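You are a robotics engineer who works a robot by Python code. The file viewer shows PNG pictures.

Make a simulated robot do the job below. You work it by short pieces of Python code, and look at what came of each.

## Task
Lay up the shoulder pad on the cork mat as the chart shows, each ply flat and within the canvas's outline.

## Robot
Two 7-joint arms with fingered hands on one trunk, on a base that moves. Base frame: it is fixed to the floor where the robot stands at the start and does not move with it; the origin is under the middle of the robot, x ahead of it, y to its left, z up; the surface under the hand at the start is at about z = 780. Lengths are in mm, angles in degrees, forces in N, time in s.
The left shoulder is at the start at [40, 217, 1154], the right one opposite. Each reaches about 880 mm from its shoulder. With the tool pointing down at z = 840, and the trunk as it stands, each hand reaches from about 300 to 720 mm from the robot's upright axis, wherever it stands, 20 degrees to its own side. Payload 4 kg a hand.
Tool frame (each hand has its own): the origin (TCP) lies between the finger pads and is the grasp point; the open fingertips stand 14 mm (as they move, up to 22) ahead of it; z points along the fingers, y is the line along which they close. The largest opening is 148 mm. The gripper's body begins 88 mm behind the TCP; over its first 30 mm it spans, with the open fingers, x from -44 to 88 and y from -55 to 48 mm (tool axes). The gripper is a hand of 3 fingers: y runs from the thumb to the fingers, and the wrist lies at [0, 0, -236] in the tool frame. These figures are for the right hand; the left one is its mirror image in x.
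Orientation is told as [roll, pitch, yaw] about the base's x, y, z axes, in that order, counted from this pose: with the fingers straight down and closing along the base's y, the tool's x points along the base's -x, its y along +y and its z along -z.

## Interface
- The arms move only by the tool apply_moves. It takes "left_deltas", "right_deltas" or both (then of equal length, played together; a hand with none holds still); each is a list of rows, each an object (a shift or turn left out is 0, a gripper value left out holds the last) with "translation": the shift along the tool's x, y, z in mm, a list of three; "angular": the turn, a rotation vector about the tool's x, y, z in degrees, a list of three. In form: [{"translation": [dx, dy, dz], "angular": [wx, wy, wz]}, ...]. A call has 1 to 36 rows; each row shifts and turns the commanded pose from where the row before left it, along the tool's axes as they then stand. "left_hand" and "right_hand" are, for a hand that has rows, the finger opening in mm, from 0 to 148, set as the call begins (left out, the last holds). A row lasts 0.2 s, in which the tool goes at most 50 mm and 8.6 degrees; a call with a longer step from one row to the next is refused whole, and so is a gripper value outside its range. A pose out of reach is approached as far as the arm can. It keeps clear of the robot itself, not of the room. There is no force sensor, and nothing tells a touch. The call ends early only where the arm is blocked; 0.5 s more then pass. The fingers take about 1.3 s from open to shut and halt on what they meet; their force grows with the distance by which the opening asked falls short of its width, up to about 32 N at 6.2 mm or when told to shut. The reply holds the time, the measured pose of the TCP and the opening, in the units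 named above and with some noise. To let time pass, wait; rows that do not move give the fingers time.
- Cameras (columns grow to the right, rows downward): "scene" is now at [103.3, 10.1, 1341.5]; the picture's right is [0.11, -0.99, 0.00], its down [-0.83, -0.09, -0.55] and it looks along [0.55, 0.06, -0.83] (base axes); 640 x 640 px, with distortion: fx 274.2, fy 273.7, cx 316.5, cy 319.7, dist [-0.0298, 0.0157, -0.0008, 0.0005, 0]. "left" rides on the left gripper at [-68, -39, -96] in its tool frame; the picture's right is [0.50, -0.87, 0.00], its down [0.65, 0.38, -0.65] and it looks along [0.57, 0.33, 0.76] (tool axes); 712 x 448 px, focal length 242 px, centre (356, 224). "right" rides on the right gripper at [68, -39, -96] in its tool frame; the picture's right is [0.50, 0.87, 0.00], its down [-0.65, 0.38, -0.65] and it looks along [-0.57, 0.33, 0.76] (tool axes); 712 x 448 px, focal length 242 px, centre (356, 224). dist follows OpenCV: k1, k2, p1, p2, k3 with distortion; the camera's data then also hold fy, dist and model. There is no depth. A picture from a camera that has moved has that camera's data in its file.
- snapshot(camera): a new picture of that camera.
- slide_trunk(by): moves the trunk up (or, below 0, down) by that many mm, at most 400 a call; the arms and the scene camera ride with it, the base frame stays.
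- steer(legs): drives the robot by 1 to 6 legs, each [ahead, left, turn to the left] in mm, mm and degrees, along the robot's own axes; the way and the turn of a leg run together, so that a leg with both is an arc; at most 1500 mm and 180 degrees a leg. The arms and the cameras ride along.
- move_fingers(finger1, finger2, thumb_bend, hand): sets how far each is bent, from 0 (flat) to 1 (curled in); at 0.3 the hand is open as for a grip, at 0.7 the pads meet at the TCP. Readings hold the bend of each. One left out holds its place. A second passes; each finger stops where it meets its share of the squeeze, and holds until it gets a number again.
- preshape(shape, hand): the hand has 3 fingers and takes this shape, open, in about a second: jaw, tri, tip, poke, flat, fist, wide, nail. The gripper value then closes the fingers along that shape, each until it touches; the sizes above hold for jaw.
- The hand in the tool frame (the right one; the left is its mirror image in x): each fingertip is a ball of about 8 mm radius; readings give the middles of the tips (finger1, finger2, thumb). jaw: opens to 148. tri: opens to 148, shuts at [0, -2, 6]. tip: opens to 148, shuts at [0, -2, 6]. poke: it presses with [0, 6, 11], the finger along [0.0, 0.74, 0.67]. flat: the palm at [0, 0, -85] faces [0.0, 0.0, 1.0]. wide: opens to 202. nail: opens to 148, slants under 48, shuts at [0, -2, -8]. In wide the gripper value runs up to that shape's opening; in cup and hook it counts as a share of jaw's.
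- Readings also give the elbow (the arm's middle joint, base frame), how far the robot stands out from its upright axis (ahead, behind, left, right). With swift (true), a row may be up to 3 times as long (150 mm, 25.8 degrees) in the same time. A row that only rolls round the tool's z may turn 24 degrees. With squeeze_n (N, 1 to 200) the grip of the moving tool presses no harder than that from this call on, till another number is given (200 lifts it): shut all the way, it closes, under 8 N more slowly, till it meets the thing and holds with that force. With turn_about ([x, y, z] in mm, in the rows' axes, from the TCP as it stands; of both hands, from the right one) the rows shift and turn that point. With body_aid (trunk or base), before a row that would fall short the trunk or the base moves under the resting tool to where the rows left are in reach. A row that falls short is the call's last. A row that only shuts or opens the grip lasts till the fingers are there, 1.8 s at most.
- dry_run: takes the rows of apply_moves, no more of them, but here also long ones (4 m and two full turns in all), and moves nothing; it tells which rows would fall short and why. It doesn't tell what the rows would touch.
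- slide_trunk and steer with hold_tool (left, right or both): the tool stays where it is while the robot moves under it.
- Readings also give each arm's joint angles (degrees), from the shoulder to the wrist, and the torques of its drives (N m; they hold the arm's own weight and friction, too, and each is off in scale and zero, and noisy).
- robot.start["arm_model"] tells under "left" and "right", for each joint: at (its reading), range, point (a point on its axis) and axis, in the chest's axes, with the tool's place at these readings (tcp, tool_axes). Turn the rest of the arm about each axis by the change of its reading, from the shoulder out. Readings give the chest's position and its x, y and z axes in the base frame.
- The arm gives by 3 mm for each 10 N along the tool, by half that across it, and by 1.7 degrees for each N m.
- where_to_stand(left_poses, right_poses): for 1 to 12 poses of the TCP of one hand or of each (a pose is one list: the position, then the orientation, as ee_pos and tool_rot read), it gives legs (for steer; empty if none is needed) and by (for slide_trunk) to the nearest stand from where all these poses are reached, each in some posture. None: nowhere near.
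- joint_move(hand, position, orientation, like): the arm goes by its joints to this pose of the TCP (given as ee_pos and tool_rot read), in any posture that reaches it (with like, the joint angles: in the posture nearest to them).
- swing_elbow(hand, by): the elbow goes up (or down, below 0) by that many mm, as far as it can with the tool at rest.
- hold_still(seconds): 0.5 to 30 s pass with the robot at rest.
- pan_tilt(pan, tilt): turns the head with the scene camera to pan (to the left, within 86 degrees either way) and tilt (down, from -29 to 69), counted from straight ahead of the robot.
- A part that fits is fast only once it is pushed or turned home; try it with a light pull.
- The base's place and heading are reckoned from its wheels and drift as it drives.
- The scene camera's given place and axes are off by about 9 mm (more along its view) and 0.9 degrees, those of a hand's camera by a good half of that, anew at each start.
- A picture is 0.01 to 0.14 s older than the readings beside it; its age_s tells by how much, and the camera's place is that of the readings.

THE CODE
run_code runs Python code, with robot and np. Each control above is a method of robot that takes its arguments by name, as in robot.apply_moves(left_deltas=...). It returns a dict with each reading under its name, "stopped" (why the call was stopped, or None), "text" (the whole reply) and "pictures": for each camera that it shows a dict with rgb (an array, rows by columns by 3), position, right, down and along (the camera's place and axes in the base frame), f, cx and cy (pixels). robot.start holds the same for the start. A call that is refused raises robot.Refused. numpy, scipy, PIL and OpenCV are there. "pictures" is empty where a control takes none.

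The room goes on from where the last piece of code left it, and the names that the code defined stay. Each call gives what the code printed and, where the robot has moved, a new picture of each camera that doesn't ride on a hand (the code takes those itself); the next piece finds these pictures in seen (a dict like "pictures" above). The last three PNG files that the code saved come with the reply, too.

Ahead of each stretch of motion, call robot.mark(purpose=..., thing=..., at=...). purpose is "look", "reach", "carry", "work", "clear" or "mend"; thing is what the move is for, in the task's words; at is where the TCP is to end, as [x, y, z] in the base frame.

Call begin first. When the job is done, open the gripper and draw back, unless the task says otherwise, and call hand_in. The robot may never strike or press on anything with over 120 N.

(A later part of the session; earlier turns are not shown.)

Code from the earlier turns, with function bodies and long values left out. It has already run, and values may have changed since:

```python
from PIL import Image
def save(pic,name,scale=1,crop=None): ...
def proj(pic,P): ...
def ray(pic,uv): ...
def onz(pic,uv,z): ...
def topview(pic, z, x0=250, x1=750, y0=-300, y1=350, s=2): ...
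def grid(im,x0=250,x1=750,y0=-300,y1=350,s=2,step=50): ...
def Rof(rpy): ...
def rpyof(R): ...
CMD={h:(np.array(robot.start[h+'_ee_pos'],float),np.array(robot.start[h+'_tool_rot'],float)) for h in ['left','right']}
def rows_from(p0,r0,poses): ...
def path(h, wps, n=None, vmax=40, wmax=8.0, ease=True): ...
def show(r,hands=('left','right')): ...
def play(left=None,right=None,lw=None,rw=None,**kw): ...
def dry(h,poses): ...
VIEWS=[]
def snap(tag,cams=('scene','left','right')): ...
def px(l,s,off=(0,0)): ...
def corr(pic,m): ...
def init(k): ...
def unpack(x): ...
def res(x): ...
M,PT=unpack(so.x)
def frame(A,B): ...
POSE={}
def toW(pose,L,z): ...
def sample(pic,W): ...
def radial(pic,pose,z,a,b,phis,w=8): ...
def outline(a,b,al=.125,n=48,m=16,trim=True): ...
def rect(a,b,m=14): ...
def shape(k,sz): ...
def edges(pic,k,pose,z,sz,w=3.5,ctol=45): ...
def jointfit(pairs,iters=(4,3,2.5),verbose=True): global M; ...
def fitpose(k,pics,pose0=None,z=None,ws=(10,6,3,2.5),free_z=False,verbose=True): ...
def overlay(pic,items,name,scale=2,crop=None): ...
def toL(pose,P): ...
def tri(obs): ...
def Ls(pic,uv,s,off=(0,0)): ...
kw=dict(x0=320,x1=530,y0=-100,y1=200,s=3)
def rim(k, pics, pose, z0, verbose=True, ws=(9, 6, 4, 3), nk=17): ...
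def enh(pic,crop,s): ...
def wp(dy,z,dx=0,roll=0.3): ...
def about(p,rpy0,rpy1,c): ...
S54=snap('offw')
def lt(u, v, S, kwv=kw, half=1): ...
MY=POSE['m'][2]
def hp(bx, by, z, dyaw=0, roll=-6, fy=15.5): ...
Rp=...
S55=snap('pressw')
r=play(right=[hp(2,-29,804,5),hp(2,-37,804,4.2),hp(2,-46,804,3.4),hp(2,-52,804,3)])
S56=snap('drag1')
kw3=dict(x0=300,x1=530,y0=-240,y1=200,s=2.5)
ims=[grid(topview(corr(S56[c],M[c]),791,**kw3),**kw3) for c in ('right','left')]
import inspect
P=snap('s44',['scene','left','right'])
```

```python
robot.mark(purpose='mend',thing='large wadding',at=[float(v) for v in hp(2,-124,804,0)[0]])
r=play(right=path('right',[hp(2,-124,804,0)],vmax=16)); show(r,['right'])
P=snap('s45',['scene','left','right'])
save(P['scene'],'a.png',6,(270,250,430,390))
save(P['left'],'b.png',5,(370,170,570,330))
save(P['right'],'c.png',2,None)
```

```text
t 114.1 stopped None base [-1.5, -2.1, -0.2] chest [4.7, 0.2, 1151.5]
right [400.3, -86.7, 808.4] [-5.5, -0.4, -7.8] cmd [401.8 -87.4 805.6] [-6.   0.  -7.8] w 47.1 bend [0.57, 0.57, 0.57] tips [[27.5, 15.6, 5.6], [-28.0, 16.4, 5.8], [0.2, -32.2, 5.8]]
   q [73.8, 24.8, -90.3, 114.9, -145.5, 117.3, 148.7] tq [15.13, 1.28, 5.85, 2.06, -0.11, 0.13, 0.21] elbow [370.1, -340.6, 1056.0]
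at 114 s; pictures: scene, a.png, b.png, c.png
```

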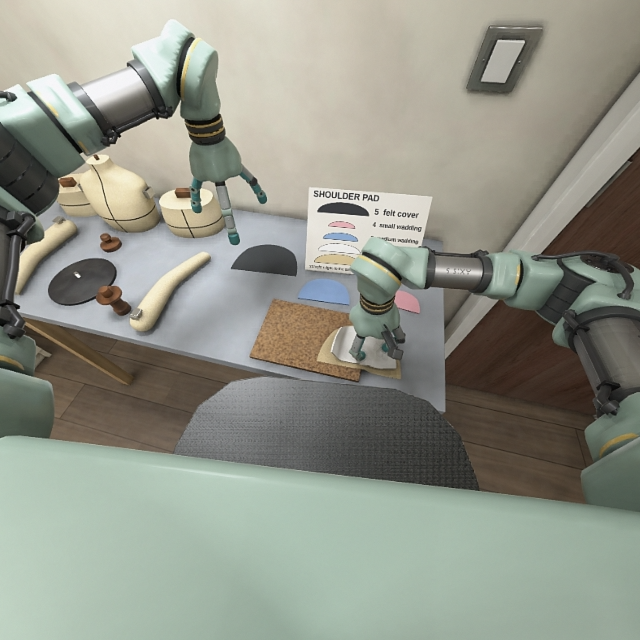

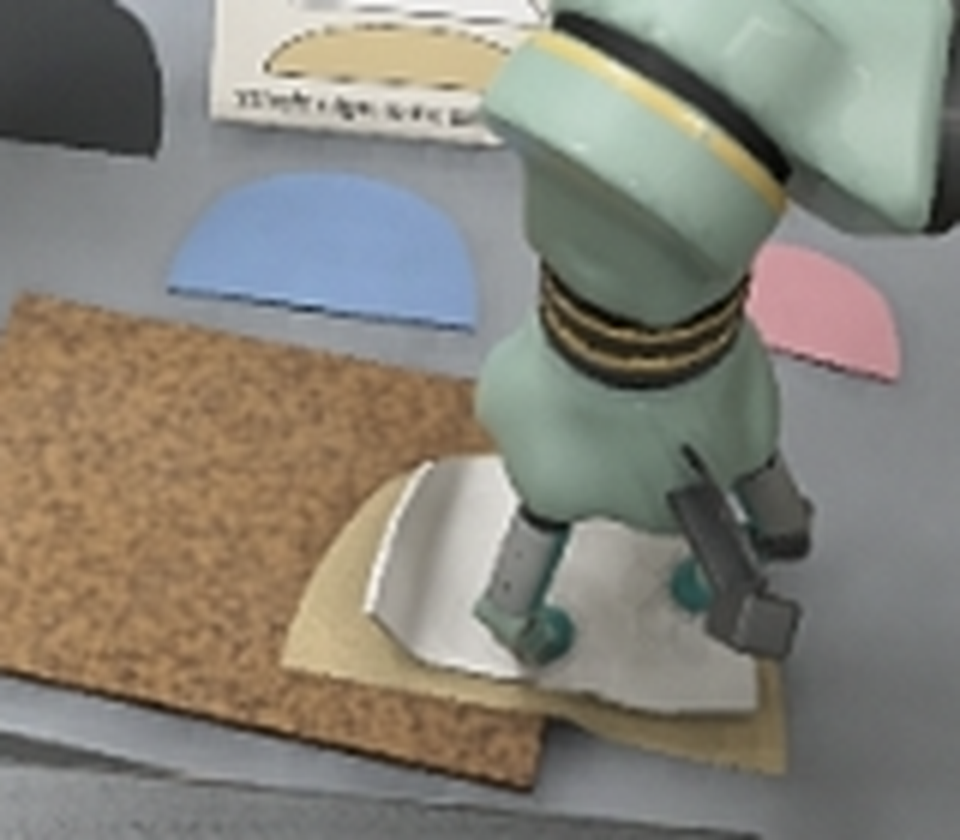

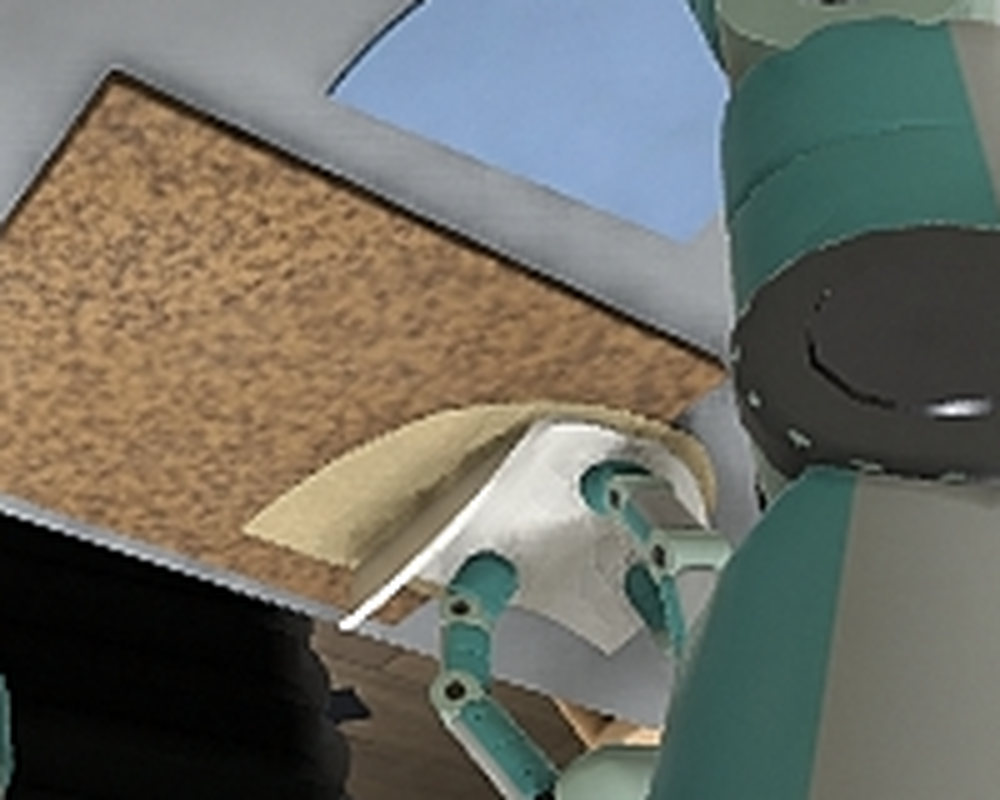

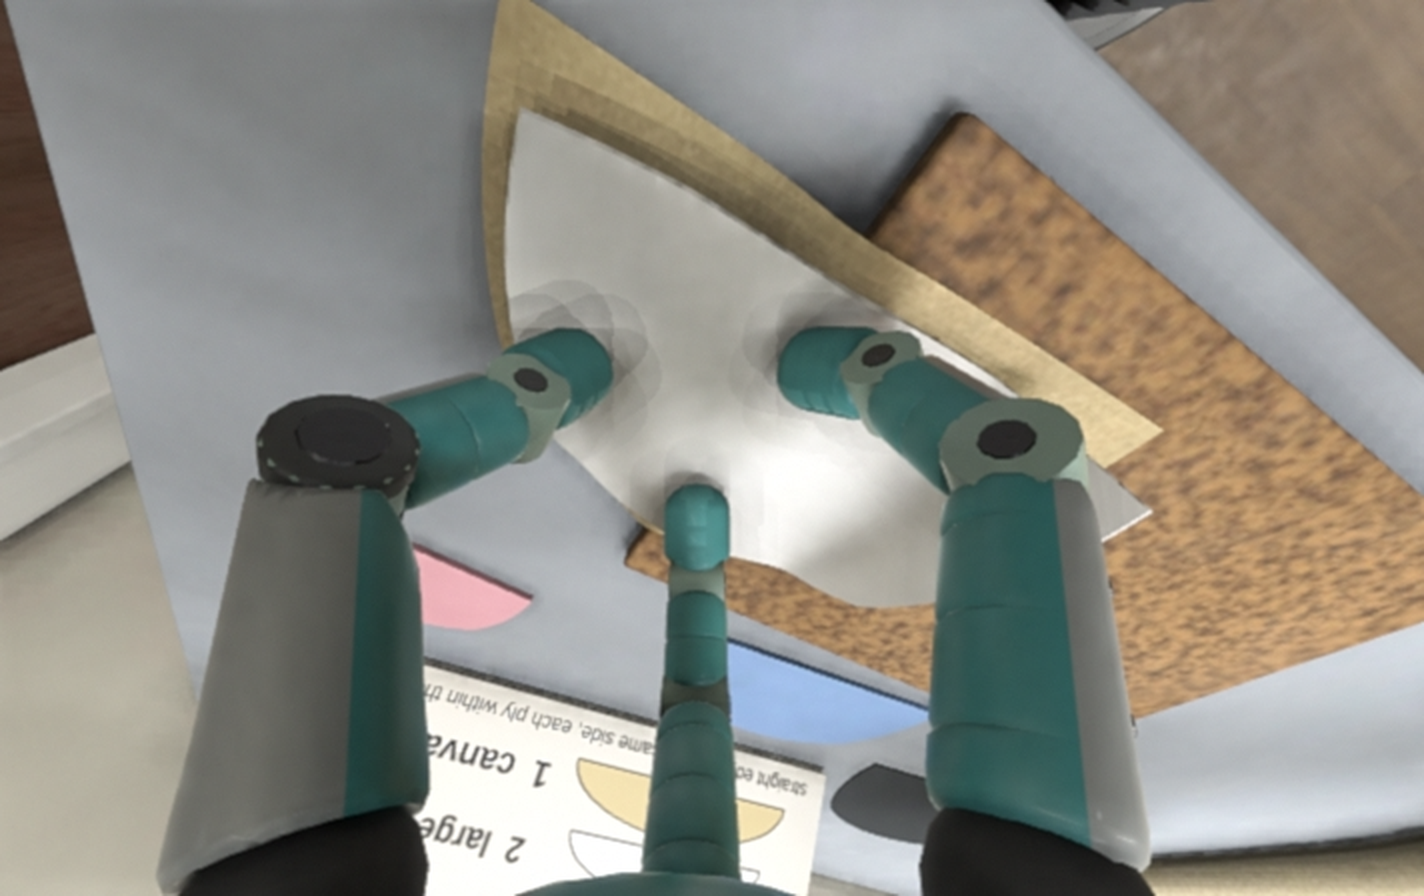

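```python
robot.mark(purpose='mend',thing='large wadding',at=[float(v) for v in hp(2,-137,795.7,0)[0]])
r=play(right=[hp(2,-127.5,803.7),hp(2,-130.5,802.8),hp(2,-133,801),hp(2,-135,798.5),hp(2,-136.8,795.9)]); show(r,['right'])
P=snap('s46',['scene','left','right'])
save(P['scene'],'a.png',6,(270,250,430,390))
save(P['left'],'b.png',5,(370,170,570,330))
save(P['right'],'c.png',2,None)
```

```text
t 115.7 stopped None base [-1.5, -2.1, -0.2] chest [4.7, 0.1, 1151.5]
right [399.4, -99.3, 799.5] [-5.9, -0.2, -7.9] cmd [ 400.  -100.1  797.5] [-6.   0.  -7.8] w 47.3 bend [0.57, 0.57, 0.57] tips [[28.0, 13.8, 5.4], [-28.0, 16.4, 5.8], [0.2, -32.2, 5.8]]
   q [72.9, 26.7, -90.9, 115.6, -146.1, 116.4, 148.3] tq [15.39, 0.71, 7.23, 2.15, -0.06, -0.41, 0.14] elbow [364.9, -353.8, 1050.8]
at 116 s; pictures: scene, a.png, b.png, c.png
```

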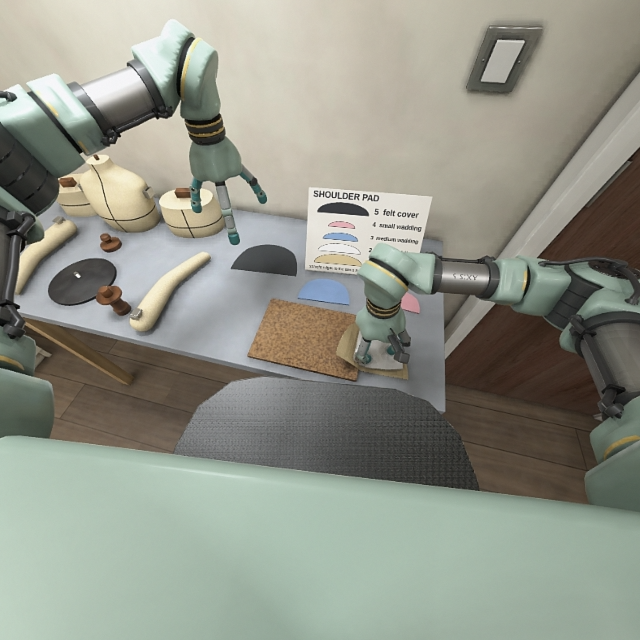

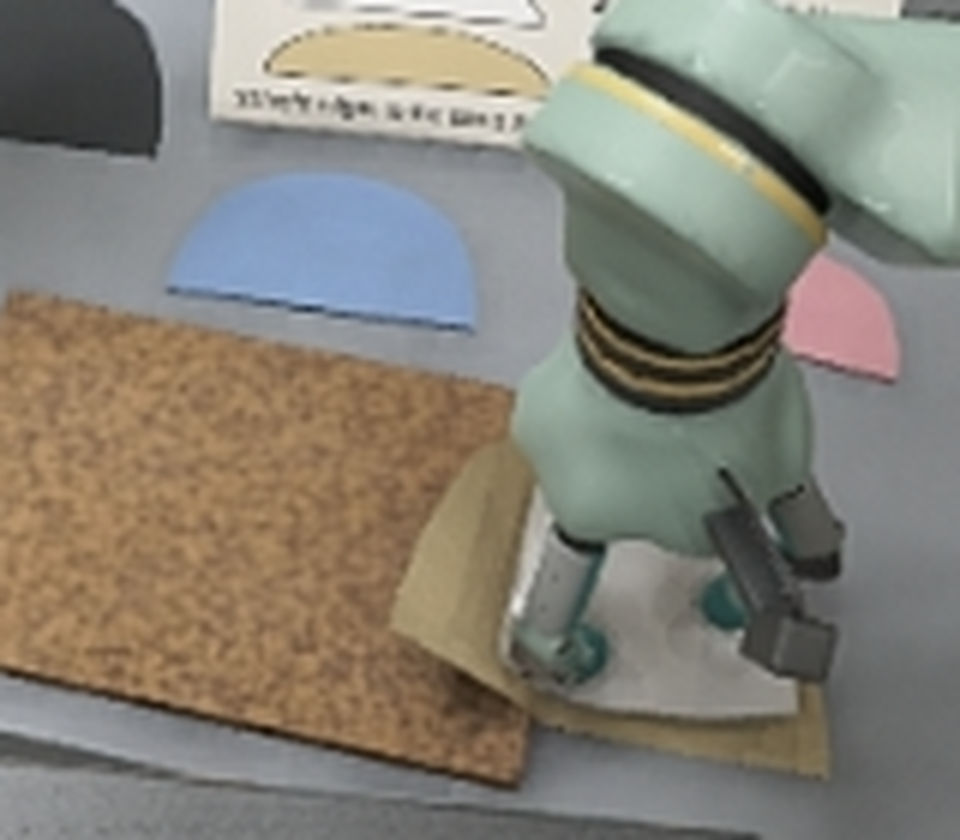

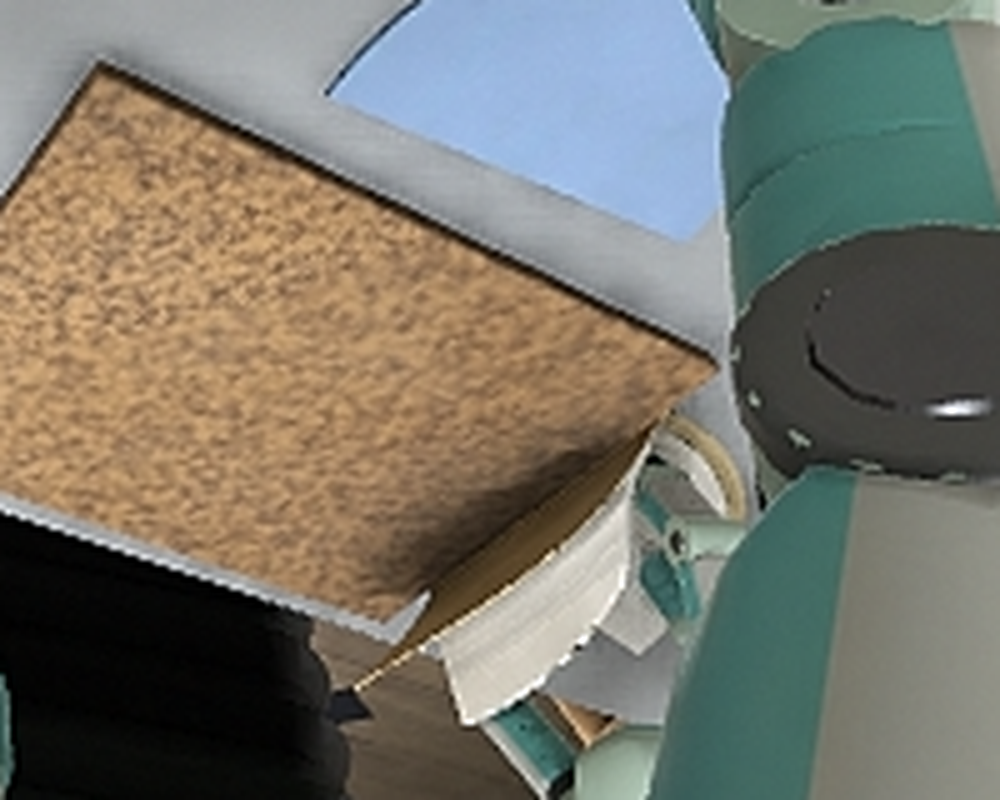

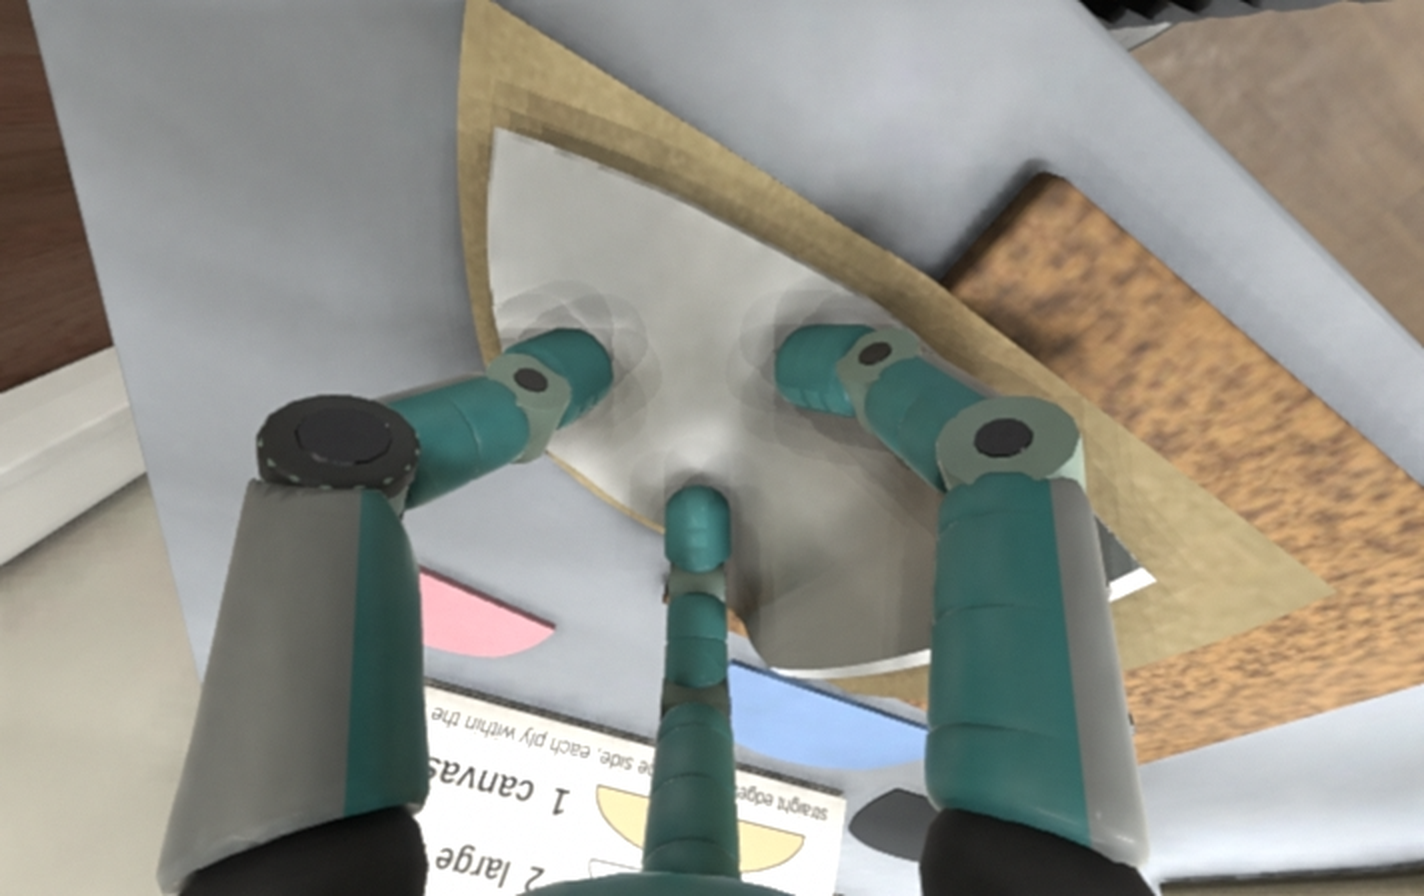

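```python
print(POSE['m'])
pm=fitpose('m',[P['scene'],P['left'],P['right']],ws=(6,4,3,2.5))
P45=[p for p in VIEWS if p['tag']=='s45']
pm0=fitpose('m',P45,ws=(6,4,3,2.5))
overlay(P['scene'],[('m',pm,790.4,(255,0,0))],'a.png',6,(230,270,430,400))
overlay(P['left'],[('m',pm,790.4,(255,0,0))],'b.png',5,(330,170,570,330))
overlay(P['right'],[('m',pm,790.4,(255,0,0))],'c.png',2)
```

```text
[418.2   49.58  -7.84]
m pose [419.57  53.58  -7.52] z 790.4 n [43, 56, 19] mad px 0.29 p90 1.3
m pose [418.12  49.35  -7.61] z 790.4 n [42, 45, 19] mad px 0.21 p90 1.3
at 116 s; pictures: a.png, b.png, c.png
```

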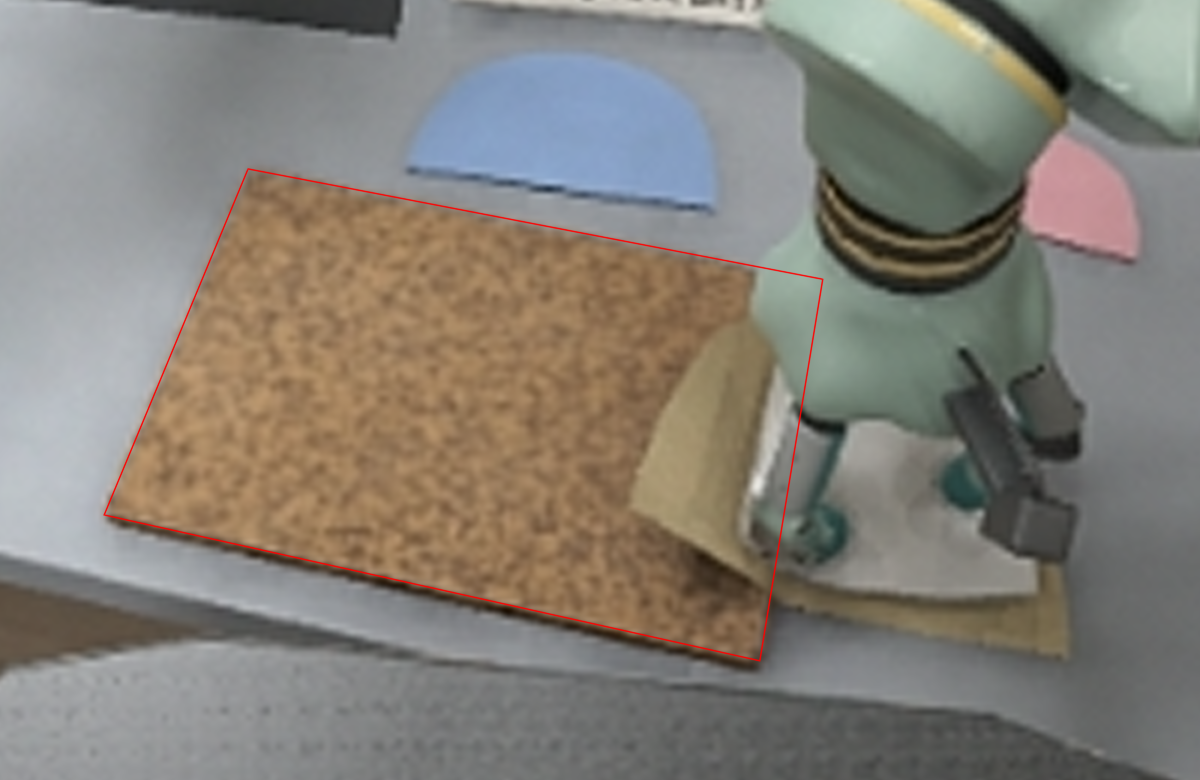

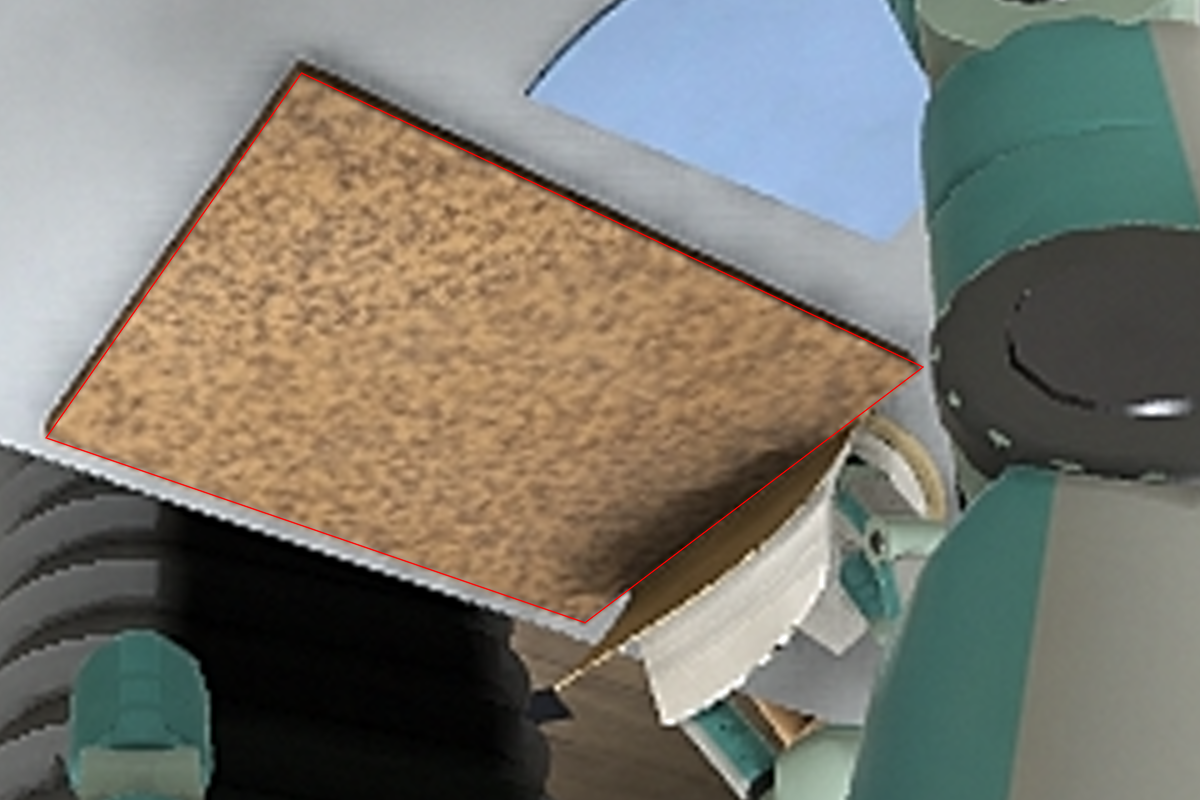

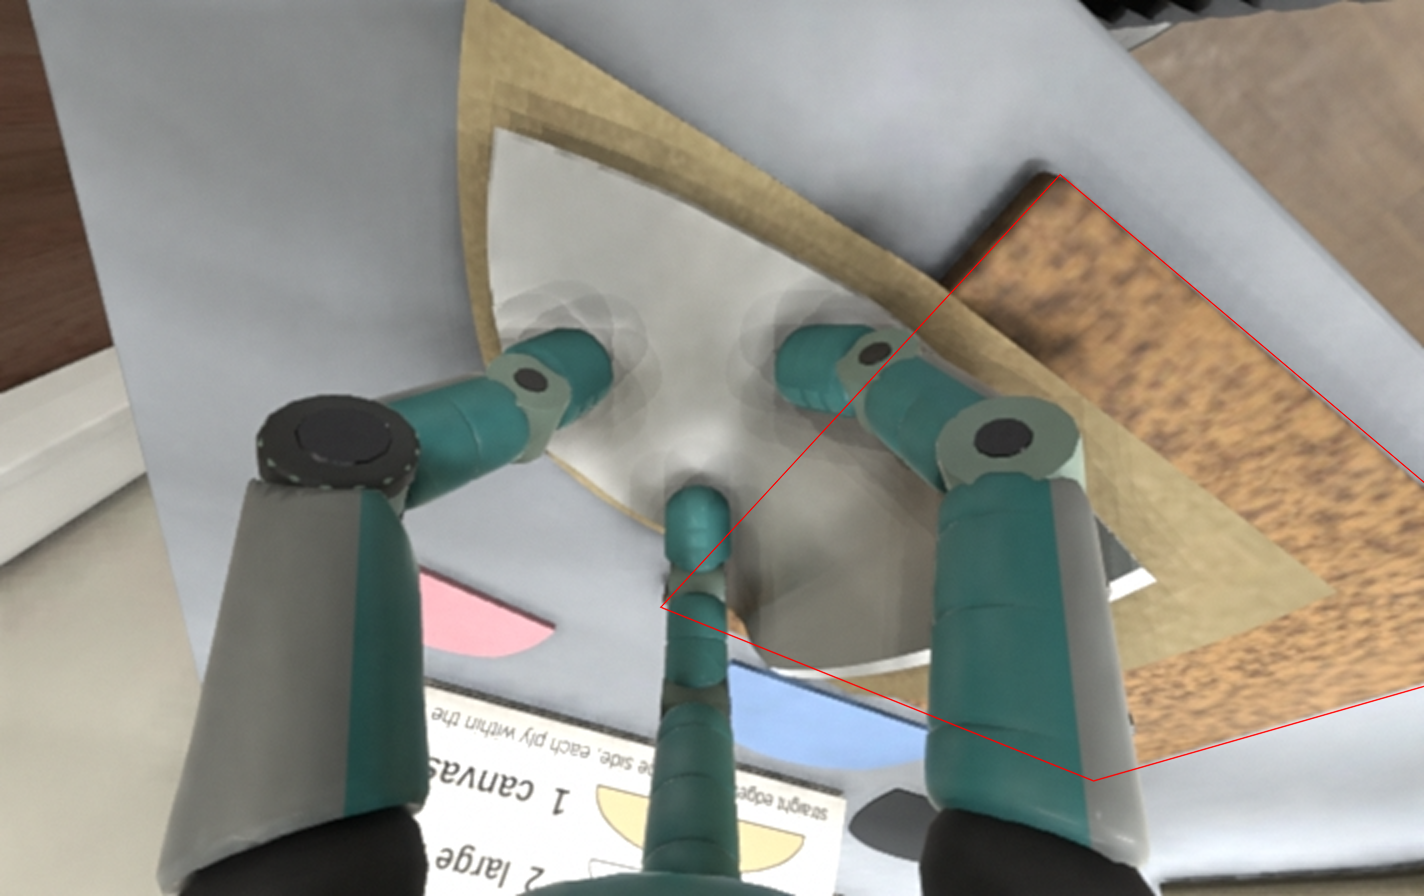

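```python
POSE['m']=np.array([419.6,53.7,-7.7]); MY=-7.7
robot.mark(purpose='mend',thing='large wadding',at=[float(v) for v in hp(1,-138,835,0)[0]])
r=play(right=path('right',[hp(1,-141,806),hp(1,-138,835)],vmax=12)); show(r,['right'])
P=snap('s47',['scene','left','right'])
save(P['scene'],'a.png',6,(270,250,430,390))
save(P['left'],'b.png',5,(370,170,570,330))
save(P['right'],'c.png',2,None)
```

```text
t 117.4 stopped None base [-1.5, -2.1, -0.2] chest [5.2, 0.2, 1151.5]
right [398.8, -97.9, 837.2] [-6.0, -0.2, -7.9] cmd [400.6 -97.  836.6] [-6.   0.  -7.7] w 46.8 bend [0.57, 0.56, 0.57] tips [[28.9, 15.6, 5.9], [-28.0, 16.4, 5.8], [0.2, -32.2, 5.8]]
   q [76.9, 26.4, -89.0, 117.6, -143.1, 119.9, 148.0] tq [17.66, -0.29, 8.52, 2.25, 0.13, -0.05, 0.15] elbow [370.5, -351.9, 1072.5]
at 117 s; pictures: scene, a.png, b.png, c.png
```

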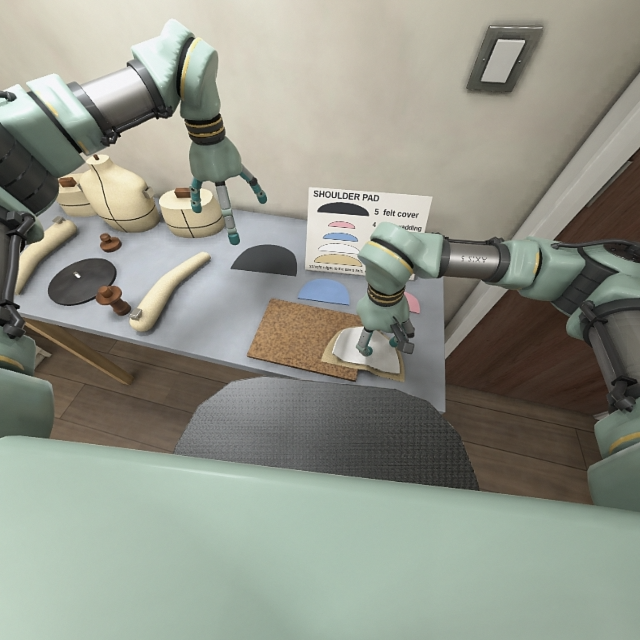

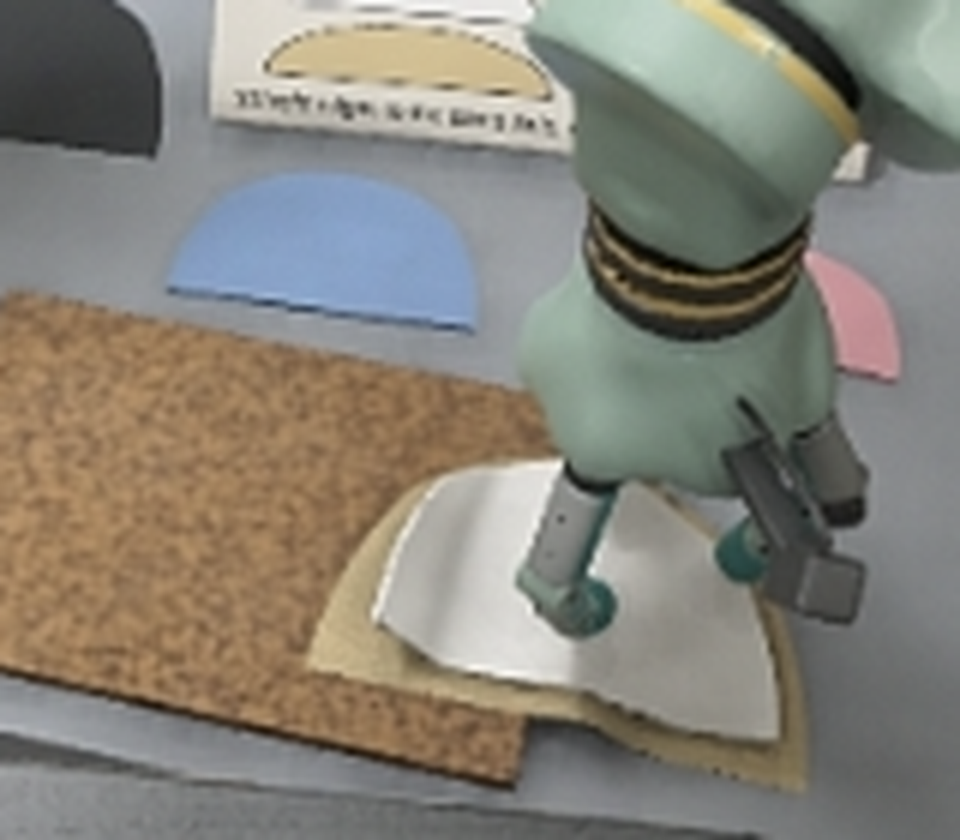

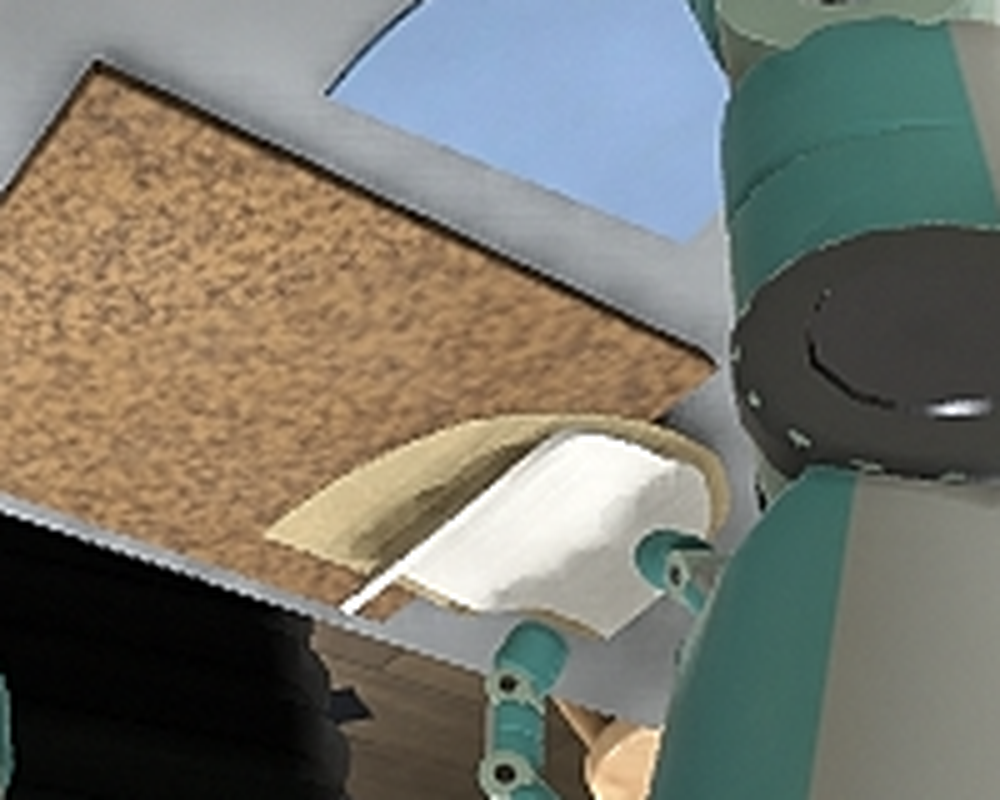

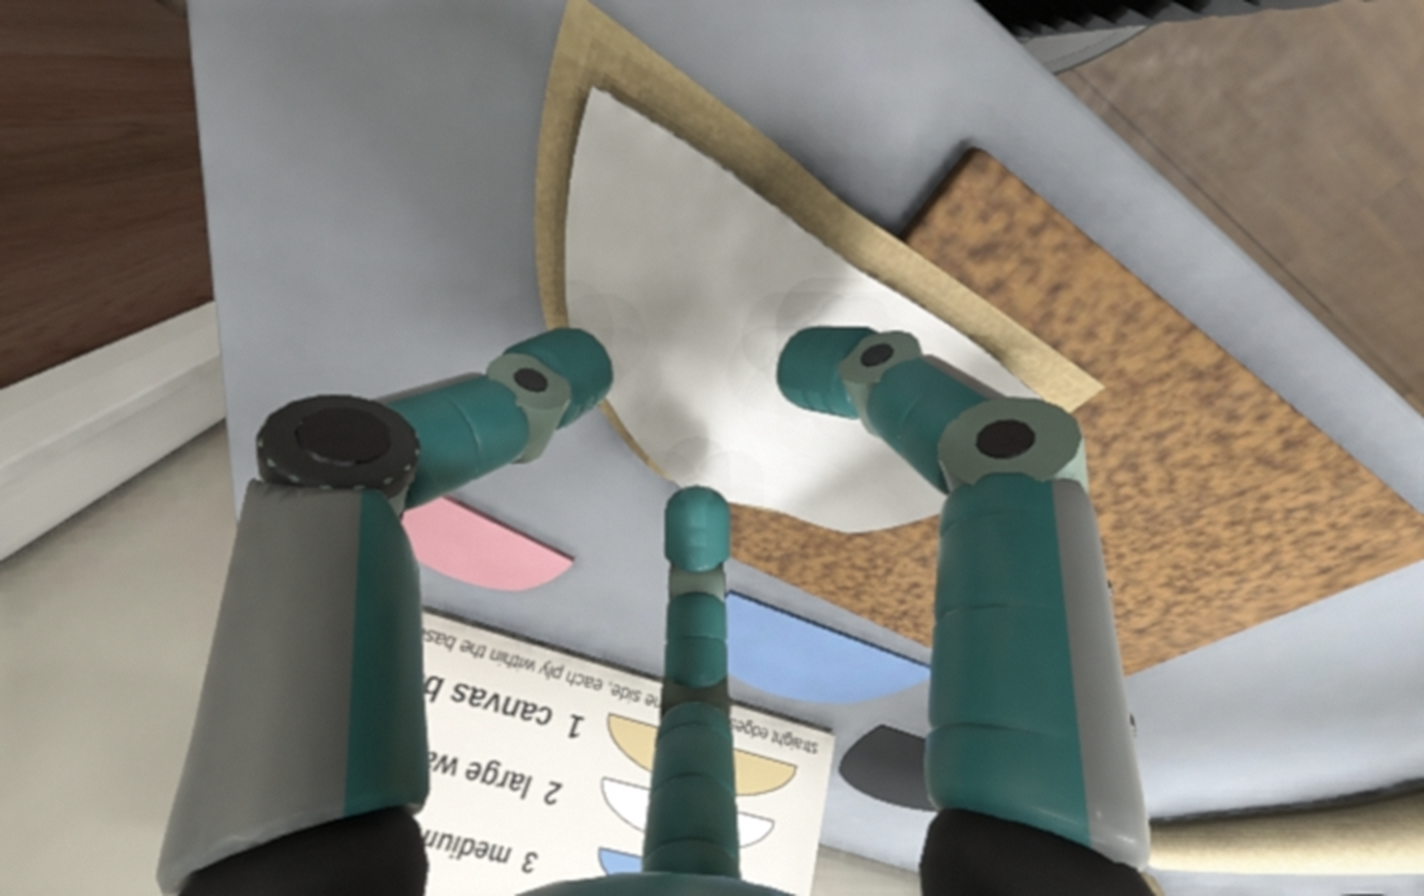

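```python
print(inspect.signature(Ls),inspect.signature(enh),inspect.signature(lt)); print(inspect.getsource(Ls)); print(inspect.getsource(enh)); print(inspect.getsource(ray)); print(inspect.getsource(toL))
S,Lc,Rc=P['scene'],P['left'],P['right']
def U(u,v,s,o=(0,0)): return np.array([(u+.5)/s-.5+o[0],(v+.5)/s-.5+o[1]])
cL=tri([(S,U(308,668,6,(270,250))),(Lc,U(267,539,5,(370,170))),(Rc,U(1103,387,2))])
wL=tri([(S,U(374,620,6,(270,250))),(Lc,U(343,610,5,(370,170)))])
wR=tri([(S,U(779,738,6,(270,250))),(Lc,U(606,637,5,(370,170))),(Rc,U(593,88,2))])
cR=onz(corr(S,M['scene']),U(808,792,6,(270,250)),783)
for n,p in dict(cL=cL,cR=cR,wL=wL,wR=wR).items(): print(n,np.round(p,1),np.round(toL(POSE['m'],np.ravel(p)),1))
save(S,'a.png',12,(315,315,415,390))
save(Rc,'c.png',4,(250,0,580,280))
save(Lc,'b.png',10,(415,240,525,305))
```

```text
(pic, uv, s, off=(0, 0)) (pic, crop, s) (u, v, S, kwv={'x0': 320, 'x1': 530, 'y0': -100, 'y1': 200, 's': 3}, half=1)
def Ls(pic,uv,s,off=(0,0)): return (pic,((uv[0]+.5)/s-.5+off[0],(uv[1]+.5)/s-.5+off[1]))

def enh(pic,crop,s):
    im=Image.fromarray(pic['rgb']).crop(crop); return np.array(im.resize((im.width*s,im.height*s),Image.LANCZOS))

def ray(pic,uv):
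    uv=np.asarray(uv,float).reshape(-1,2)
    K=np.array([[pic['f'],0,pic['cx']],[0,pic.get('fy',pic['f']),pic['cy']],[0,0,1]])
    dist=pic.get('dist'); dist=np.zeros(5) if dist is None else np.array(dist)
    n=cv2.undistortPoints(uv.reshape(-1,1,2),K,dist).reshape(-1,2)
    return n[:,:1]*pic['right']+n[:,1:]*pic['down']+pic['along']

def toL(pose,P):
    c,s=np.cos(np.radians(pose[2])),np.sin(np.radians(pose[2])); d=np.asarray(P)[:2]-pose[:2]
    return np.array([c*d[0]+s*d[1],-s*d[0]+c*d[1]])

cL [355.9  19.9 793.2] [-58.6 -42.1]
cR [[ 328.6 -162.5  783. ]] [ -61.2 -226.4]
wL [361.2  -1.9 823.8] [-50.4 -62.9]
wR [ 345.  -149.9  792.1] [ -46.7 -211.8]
at 117 s; pictures: a.png, c.png, b.png
```

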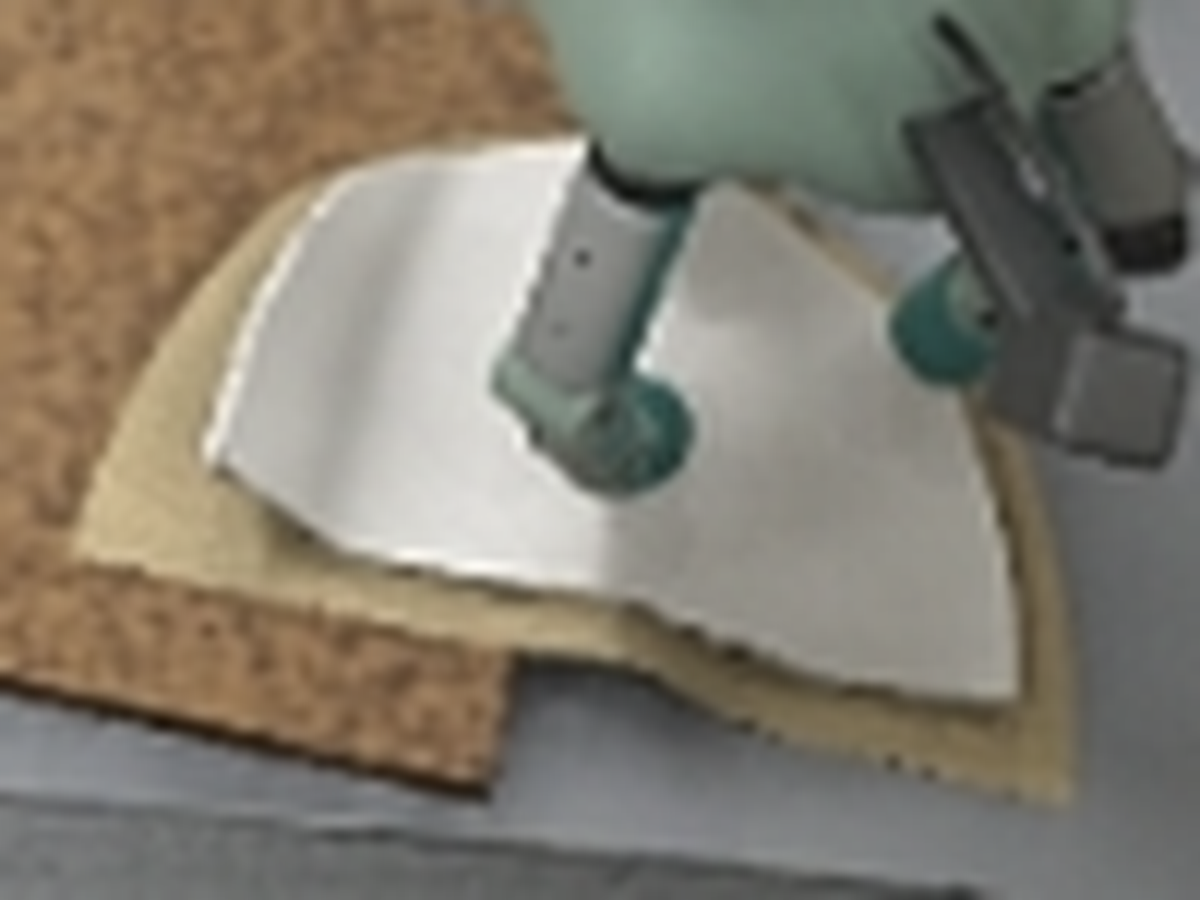

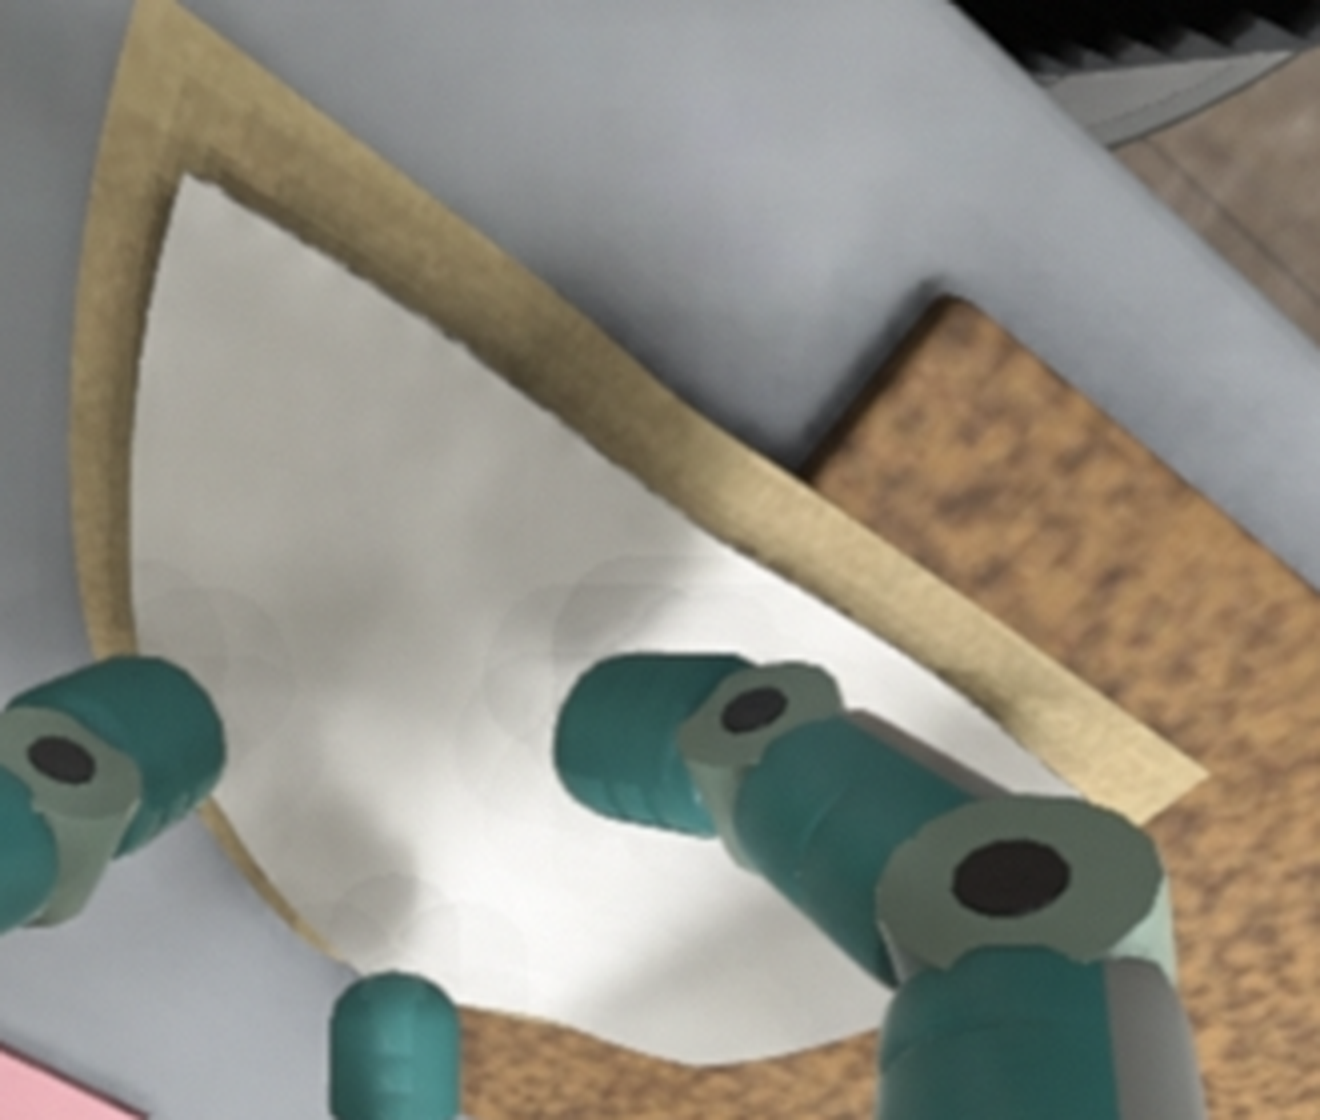

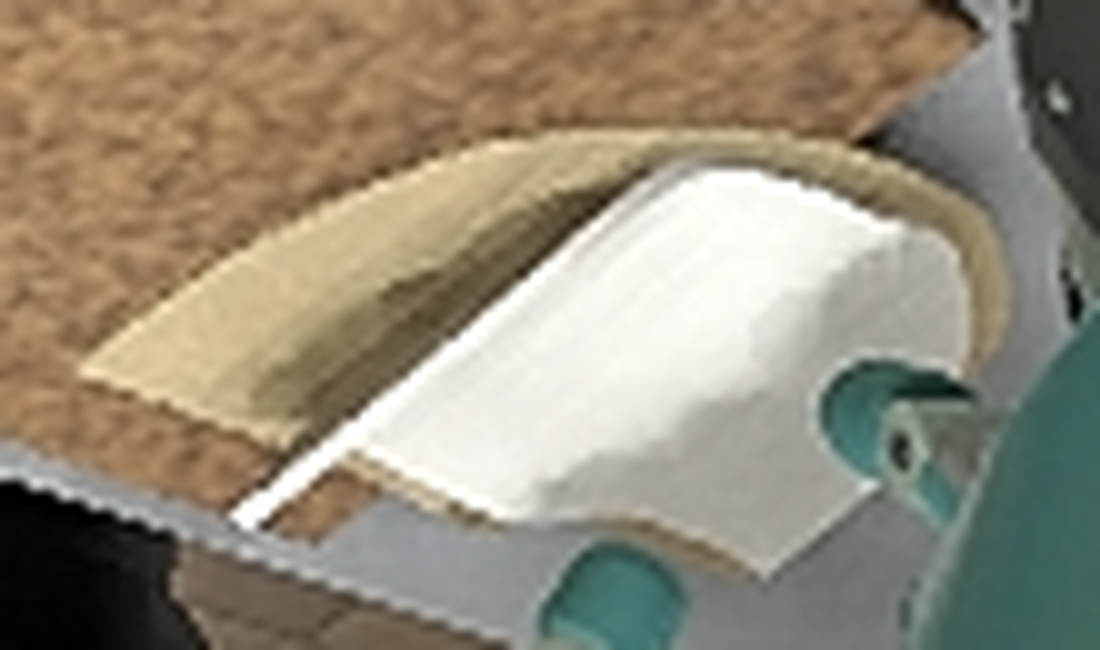

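```python
def prof(pic,uvs,A,B):
    q=corr(pic,M[pic['cam']]); A=np.ravel(A);B=np.ravel(B); t=(B-A)[:2]; t/=np.linalg.norm(t); n=np.array([-t[1],t[0],0])
    d=ray(q,np.array(uvs)); lam=((A-q['position'])@n)/(d@n); W=q['position']+lam[:,None]*d
    by=np.array([toL(POSE['m'],w)[1] for w in W]); return np.c_[by,W[:,2]]
def pp(Z):
    ang=np.degrees(np.arctan2(np.diff(Z[:,1]),-np.diff(Z[:,0])))
    print(' by',np.round(Z[:,0]).astype(int)); print('  z',np.round(Z[:,1],1)); print('ang',np.round(ang).astype(int))
o=(315,315)
pp(prof(S,[U(u,v,12,o) for u,v in [(210,462),(260,490),(310,525),(350,547),(420,565),(500,578),(570,590),(620,600),(680,622),(740,645),(800,667),(870,682),(940,690),(1018,695)]],wL,wR))
pp(prof(S,[U(u,v,12,o) for u,v in [(72,558),(170,577),(280,600),(400,628),(510,650),(580,657),(630,665),(680,693),(740,722),(820,745),(920,772),(1075,803)]],cL,cR))
```

```text
by [ -63  -72  -82  -90 -103 -118 -130 -139 -151 -163 -175 -187 -200 -213]
  z [823.1 815.9 805.8 800.  798.1 799.1 799.7 799.5 795.3 790.5 786.2 785.5 787.8 791.9]
ang [-37 -46 -37  -8   4   3  -1 -20 -22 -20  -3  11  18]
 by [ -40  -59  -80 -102 -122 -134 -143 -153 -165 -180 -199 -226]
  z [788.7 790.4 791.5 791.4 792.9 796.7 798.2 791.4 785.  783.1 781.4 783.5]
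ang [  5   3   0   4  17   9 -34 -28  -7  -5   4]
at 117 s; pictures: none, as the robot has not moved
```

```python
ql=corr(Lc,M['left']); qr=corr(Rc,M['right']); qs=corr(S,M['scene'])
for u,v in [(520,510),(620,450),(700,405),(780,330),(850,255),(895,230)]:
    print([np.round(toL(POSE['m'],np.ravel(onz(ql,U(u,v,10,(415,240)),z))),0) for z in (796,800,804)])
print()
for u,v in [(705,545),(640,620),(520,700),(400,860),(400,920)]:
    print([np.round(toL(POSE['m'],np.ravel(onz(qr,U(u,v,4,(250,0)),z))),0) for z in (796,800,804)])
print()
for u,v in [(610,590),(610,520),(655,350),(690,250),(720,190)]:
    print([np.round(toL(POSE['m'],np.ravel(onz(qs,U(u,v,12,(315,315)),z))),0) for z in (796,800,804)])
print('foot')
for u,v in [(330,530),(350,400),(400,280),(440,170)]:
    print([np.round(toL(POSE['m'],np.ravel(onz(qs,U(u,v,12,(315,315)),z))),0) for z in (796,800,804)])
```

```text
[array([ -50., -144.]), array([ -46., -139.]), array([ -42., -134.])]
[array([ -26., -147.]), array([ -22., -142.]), array([ -19., -136.])]
[array([  -8., -150.]), array([  -5., -144.]), array([  -2., -139.])]
[array([  16., -146.]), array([  18., -140.]), array([  21., -135.])]
[array([  37., -140.]), array([  39., -135.]), array([  42., -129.])]
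[array([  45., -142.]), array([  48., -136.]), array([  50., -131.])]

[array([ -45., -132.]), array([ -46., -133.]), array([ -46., -134.])]
[array([ -32., -132.]), array([ -33., -134.]), array([ -34., -135.])]
[array([ -12., -140.]), array([ -13., -141.]), array([ -15., -142.])]
[array([  26., -141.]), array([  23., -142.]), array([  20., -143.])]
[array([  38., -134.]), array([  35., -135.]), array([  32., -137.])]

[array([ -45., -138.]), array([ -47., -137.]), array([ -49., -137.])]
[array([ -31., -136.]), array([ -33., -135.]), array([ -35., -135.])]
[array([   6., -139.]), array([   4., -139.]), array([   2., -138.])]
[array([  30., -143.]), array([  27., -143.]), array([  25., -142.])]
[array([  45., -147.]), array([  42., -147.]), array([  40., -146.])]
foot
[array([-45., -86.]), array([-47., -86.]), array([-49., -86.])]
[array([-18., -85.]), array([-20., -85.]), array([-22., -85.])]
[array([ 10., -89.]), array([  8., -89.]), array([  5., -89.])]
[array([ 36., -93.]), array([ 34., -93.]), array([ 31., -93.])]
at 117 s; pictures: none, as the robot has not moved
```

```python
def hq(bx,by,z,dyaw=0,roll=-9,w=80): return hp(bx,by,z,dyaw,roll,(8+w/2)/2)
robot.mark(purpose='mend',thing='canvas base',at=[float(v) for v in hq(-3,-136,796)[0]])
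ps=path('right',[hq(-2,-144,828),hq(-3,-146,818)],n=4)+[hq(-3,-146,z) for z in (811,805,800,796.5)]+[hq(-3,-143,796),hq(-3,-139.5,796),hq(-3,-136,796)]
r=play(right=ps,rw=80); show(r,['right'])
def look(tag,sc=(270,250,430,390),lc=(370,170,570,330)):
    global P,S,Lc,Rc
    P=snap(tag); S,Lc,Rc=P['scene'],P['left'],P['right']
    save(S,'a.png',6,sc); save(Lc,'b.png',5,lc); save(Rc,'c.png',2,None)
look('s48')
pm=fitpose('m',[S,Lc,Rc],ws=(8,5,3,2.5))
```

```text
t 119.9 stopped None base [-1.5, -2.1, -0.2] chest [4.9, 0.1, 1151.5]
right [394.4, -104.2, 801.2] [-8.9, 0.0, -7.9] cmd [ 395.9 -102.4  799.7] [-9.   0.  -7.7] w 79.0 bend [0.49, 0.49, 0.49] tips [[41.3, 22.9, 6.6], [-41.6, 23.3, 6.1], [0.0, -47.1, 5.2]]
   q [74.2, 25.3, -92.7, 115.3, -146.2, 118.8, 148.3] tq [15.8, -0.54, 7.76, 2.11, -0.03, -0.33, 0.21] elbow [372.2, -346.0, 1059.3]
m pose [421.13  59.28  -7.47] z 790.4 n [43, 54, 21] mad px 0.37 p90 1.26
at 120 s; pictures: scene, a.png, b.png, c.png
```

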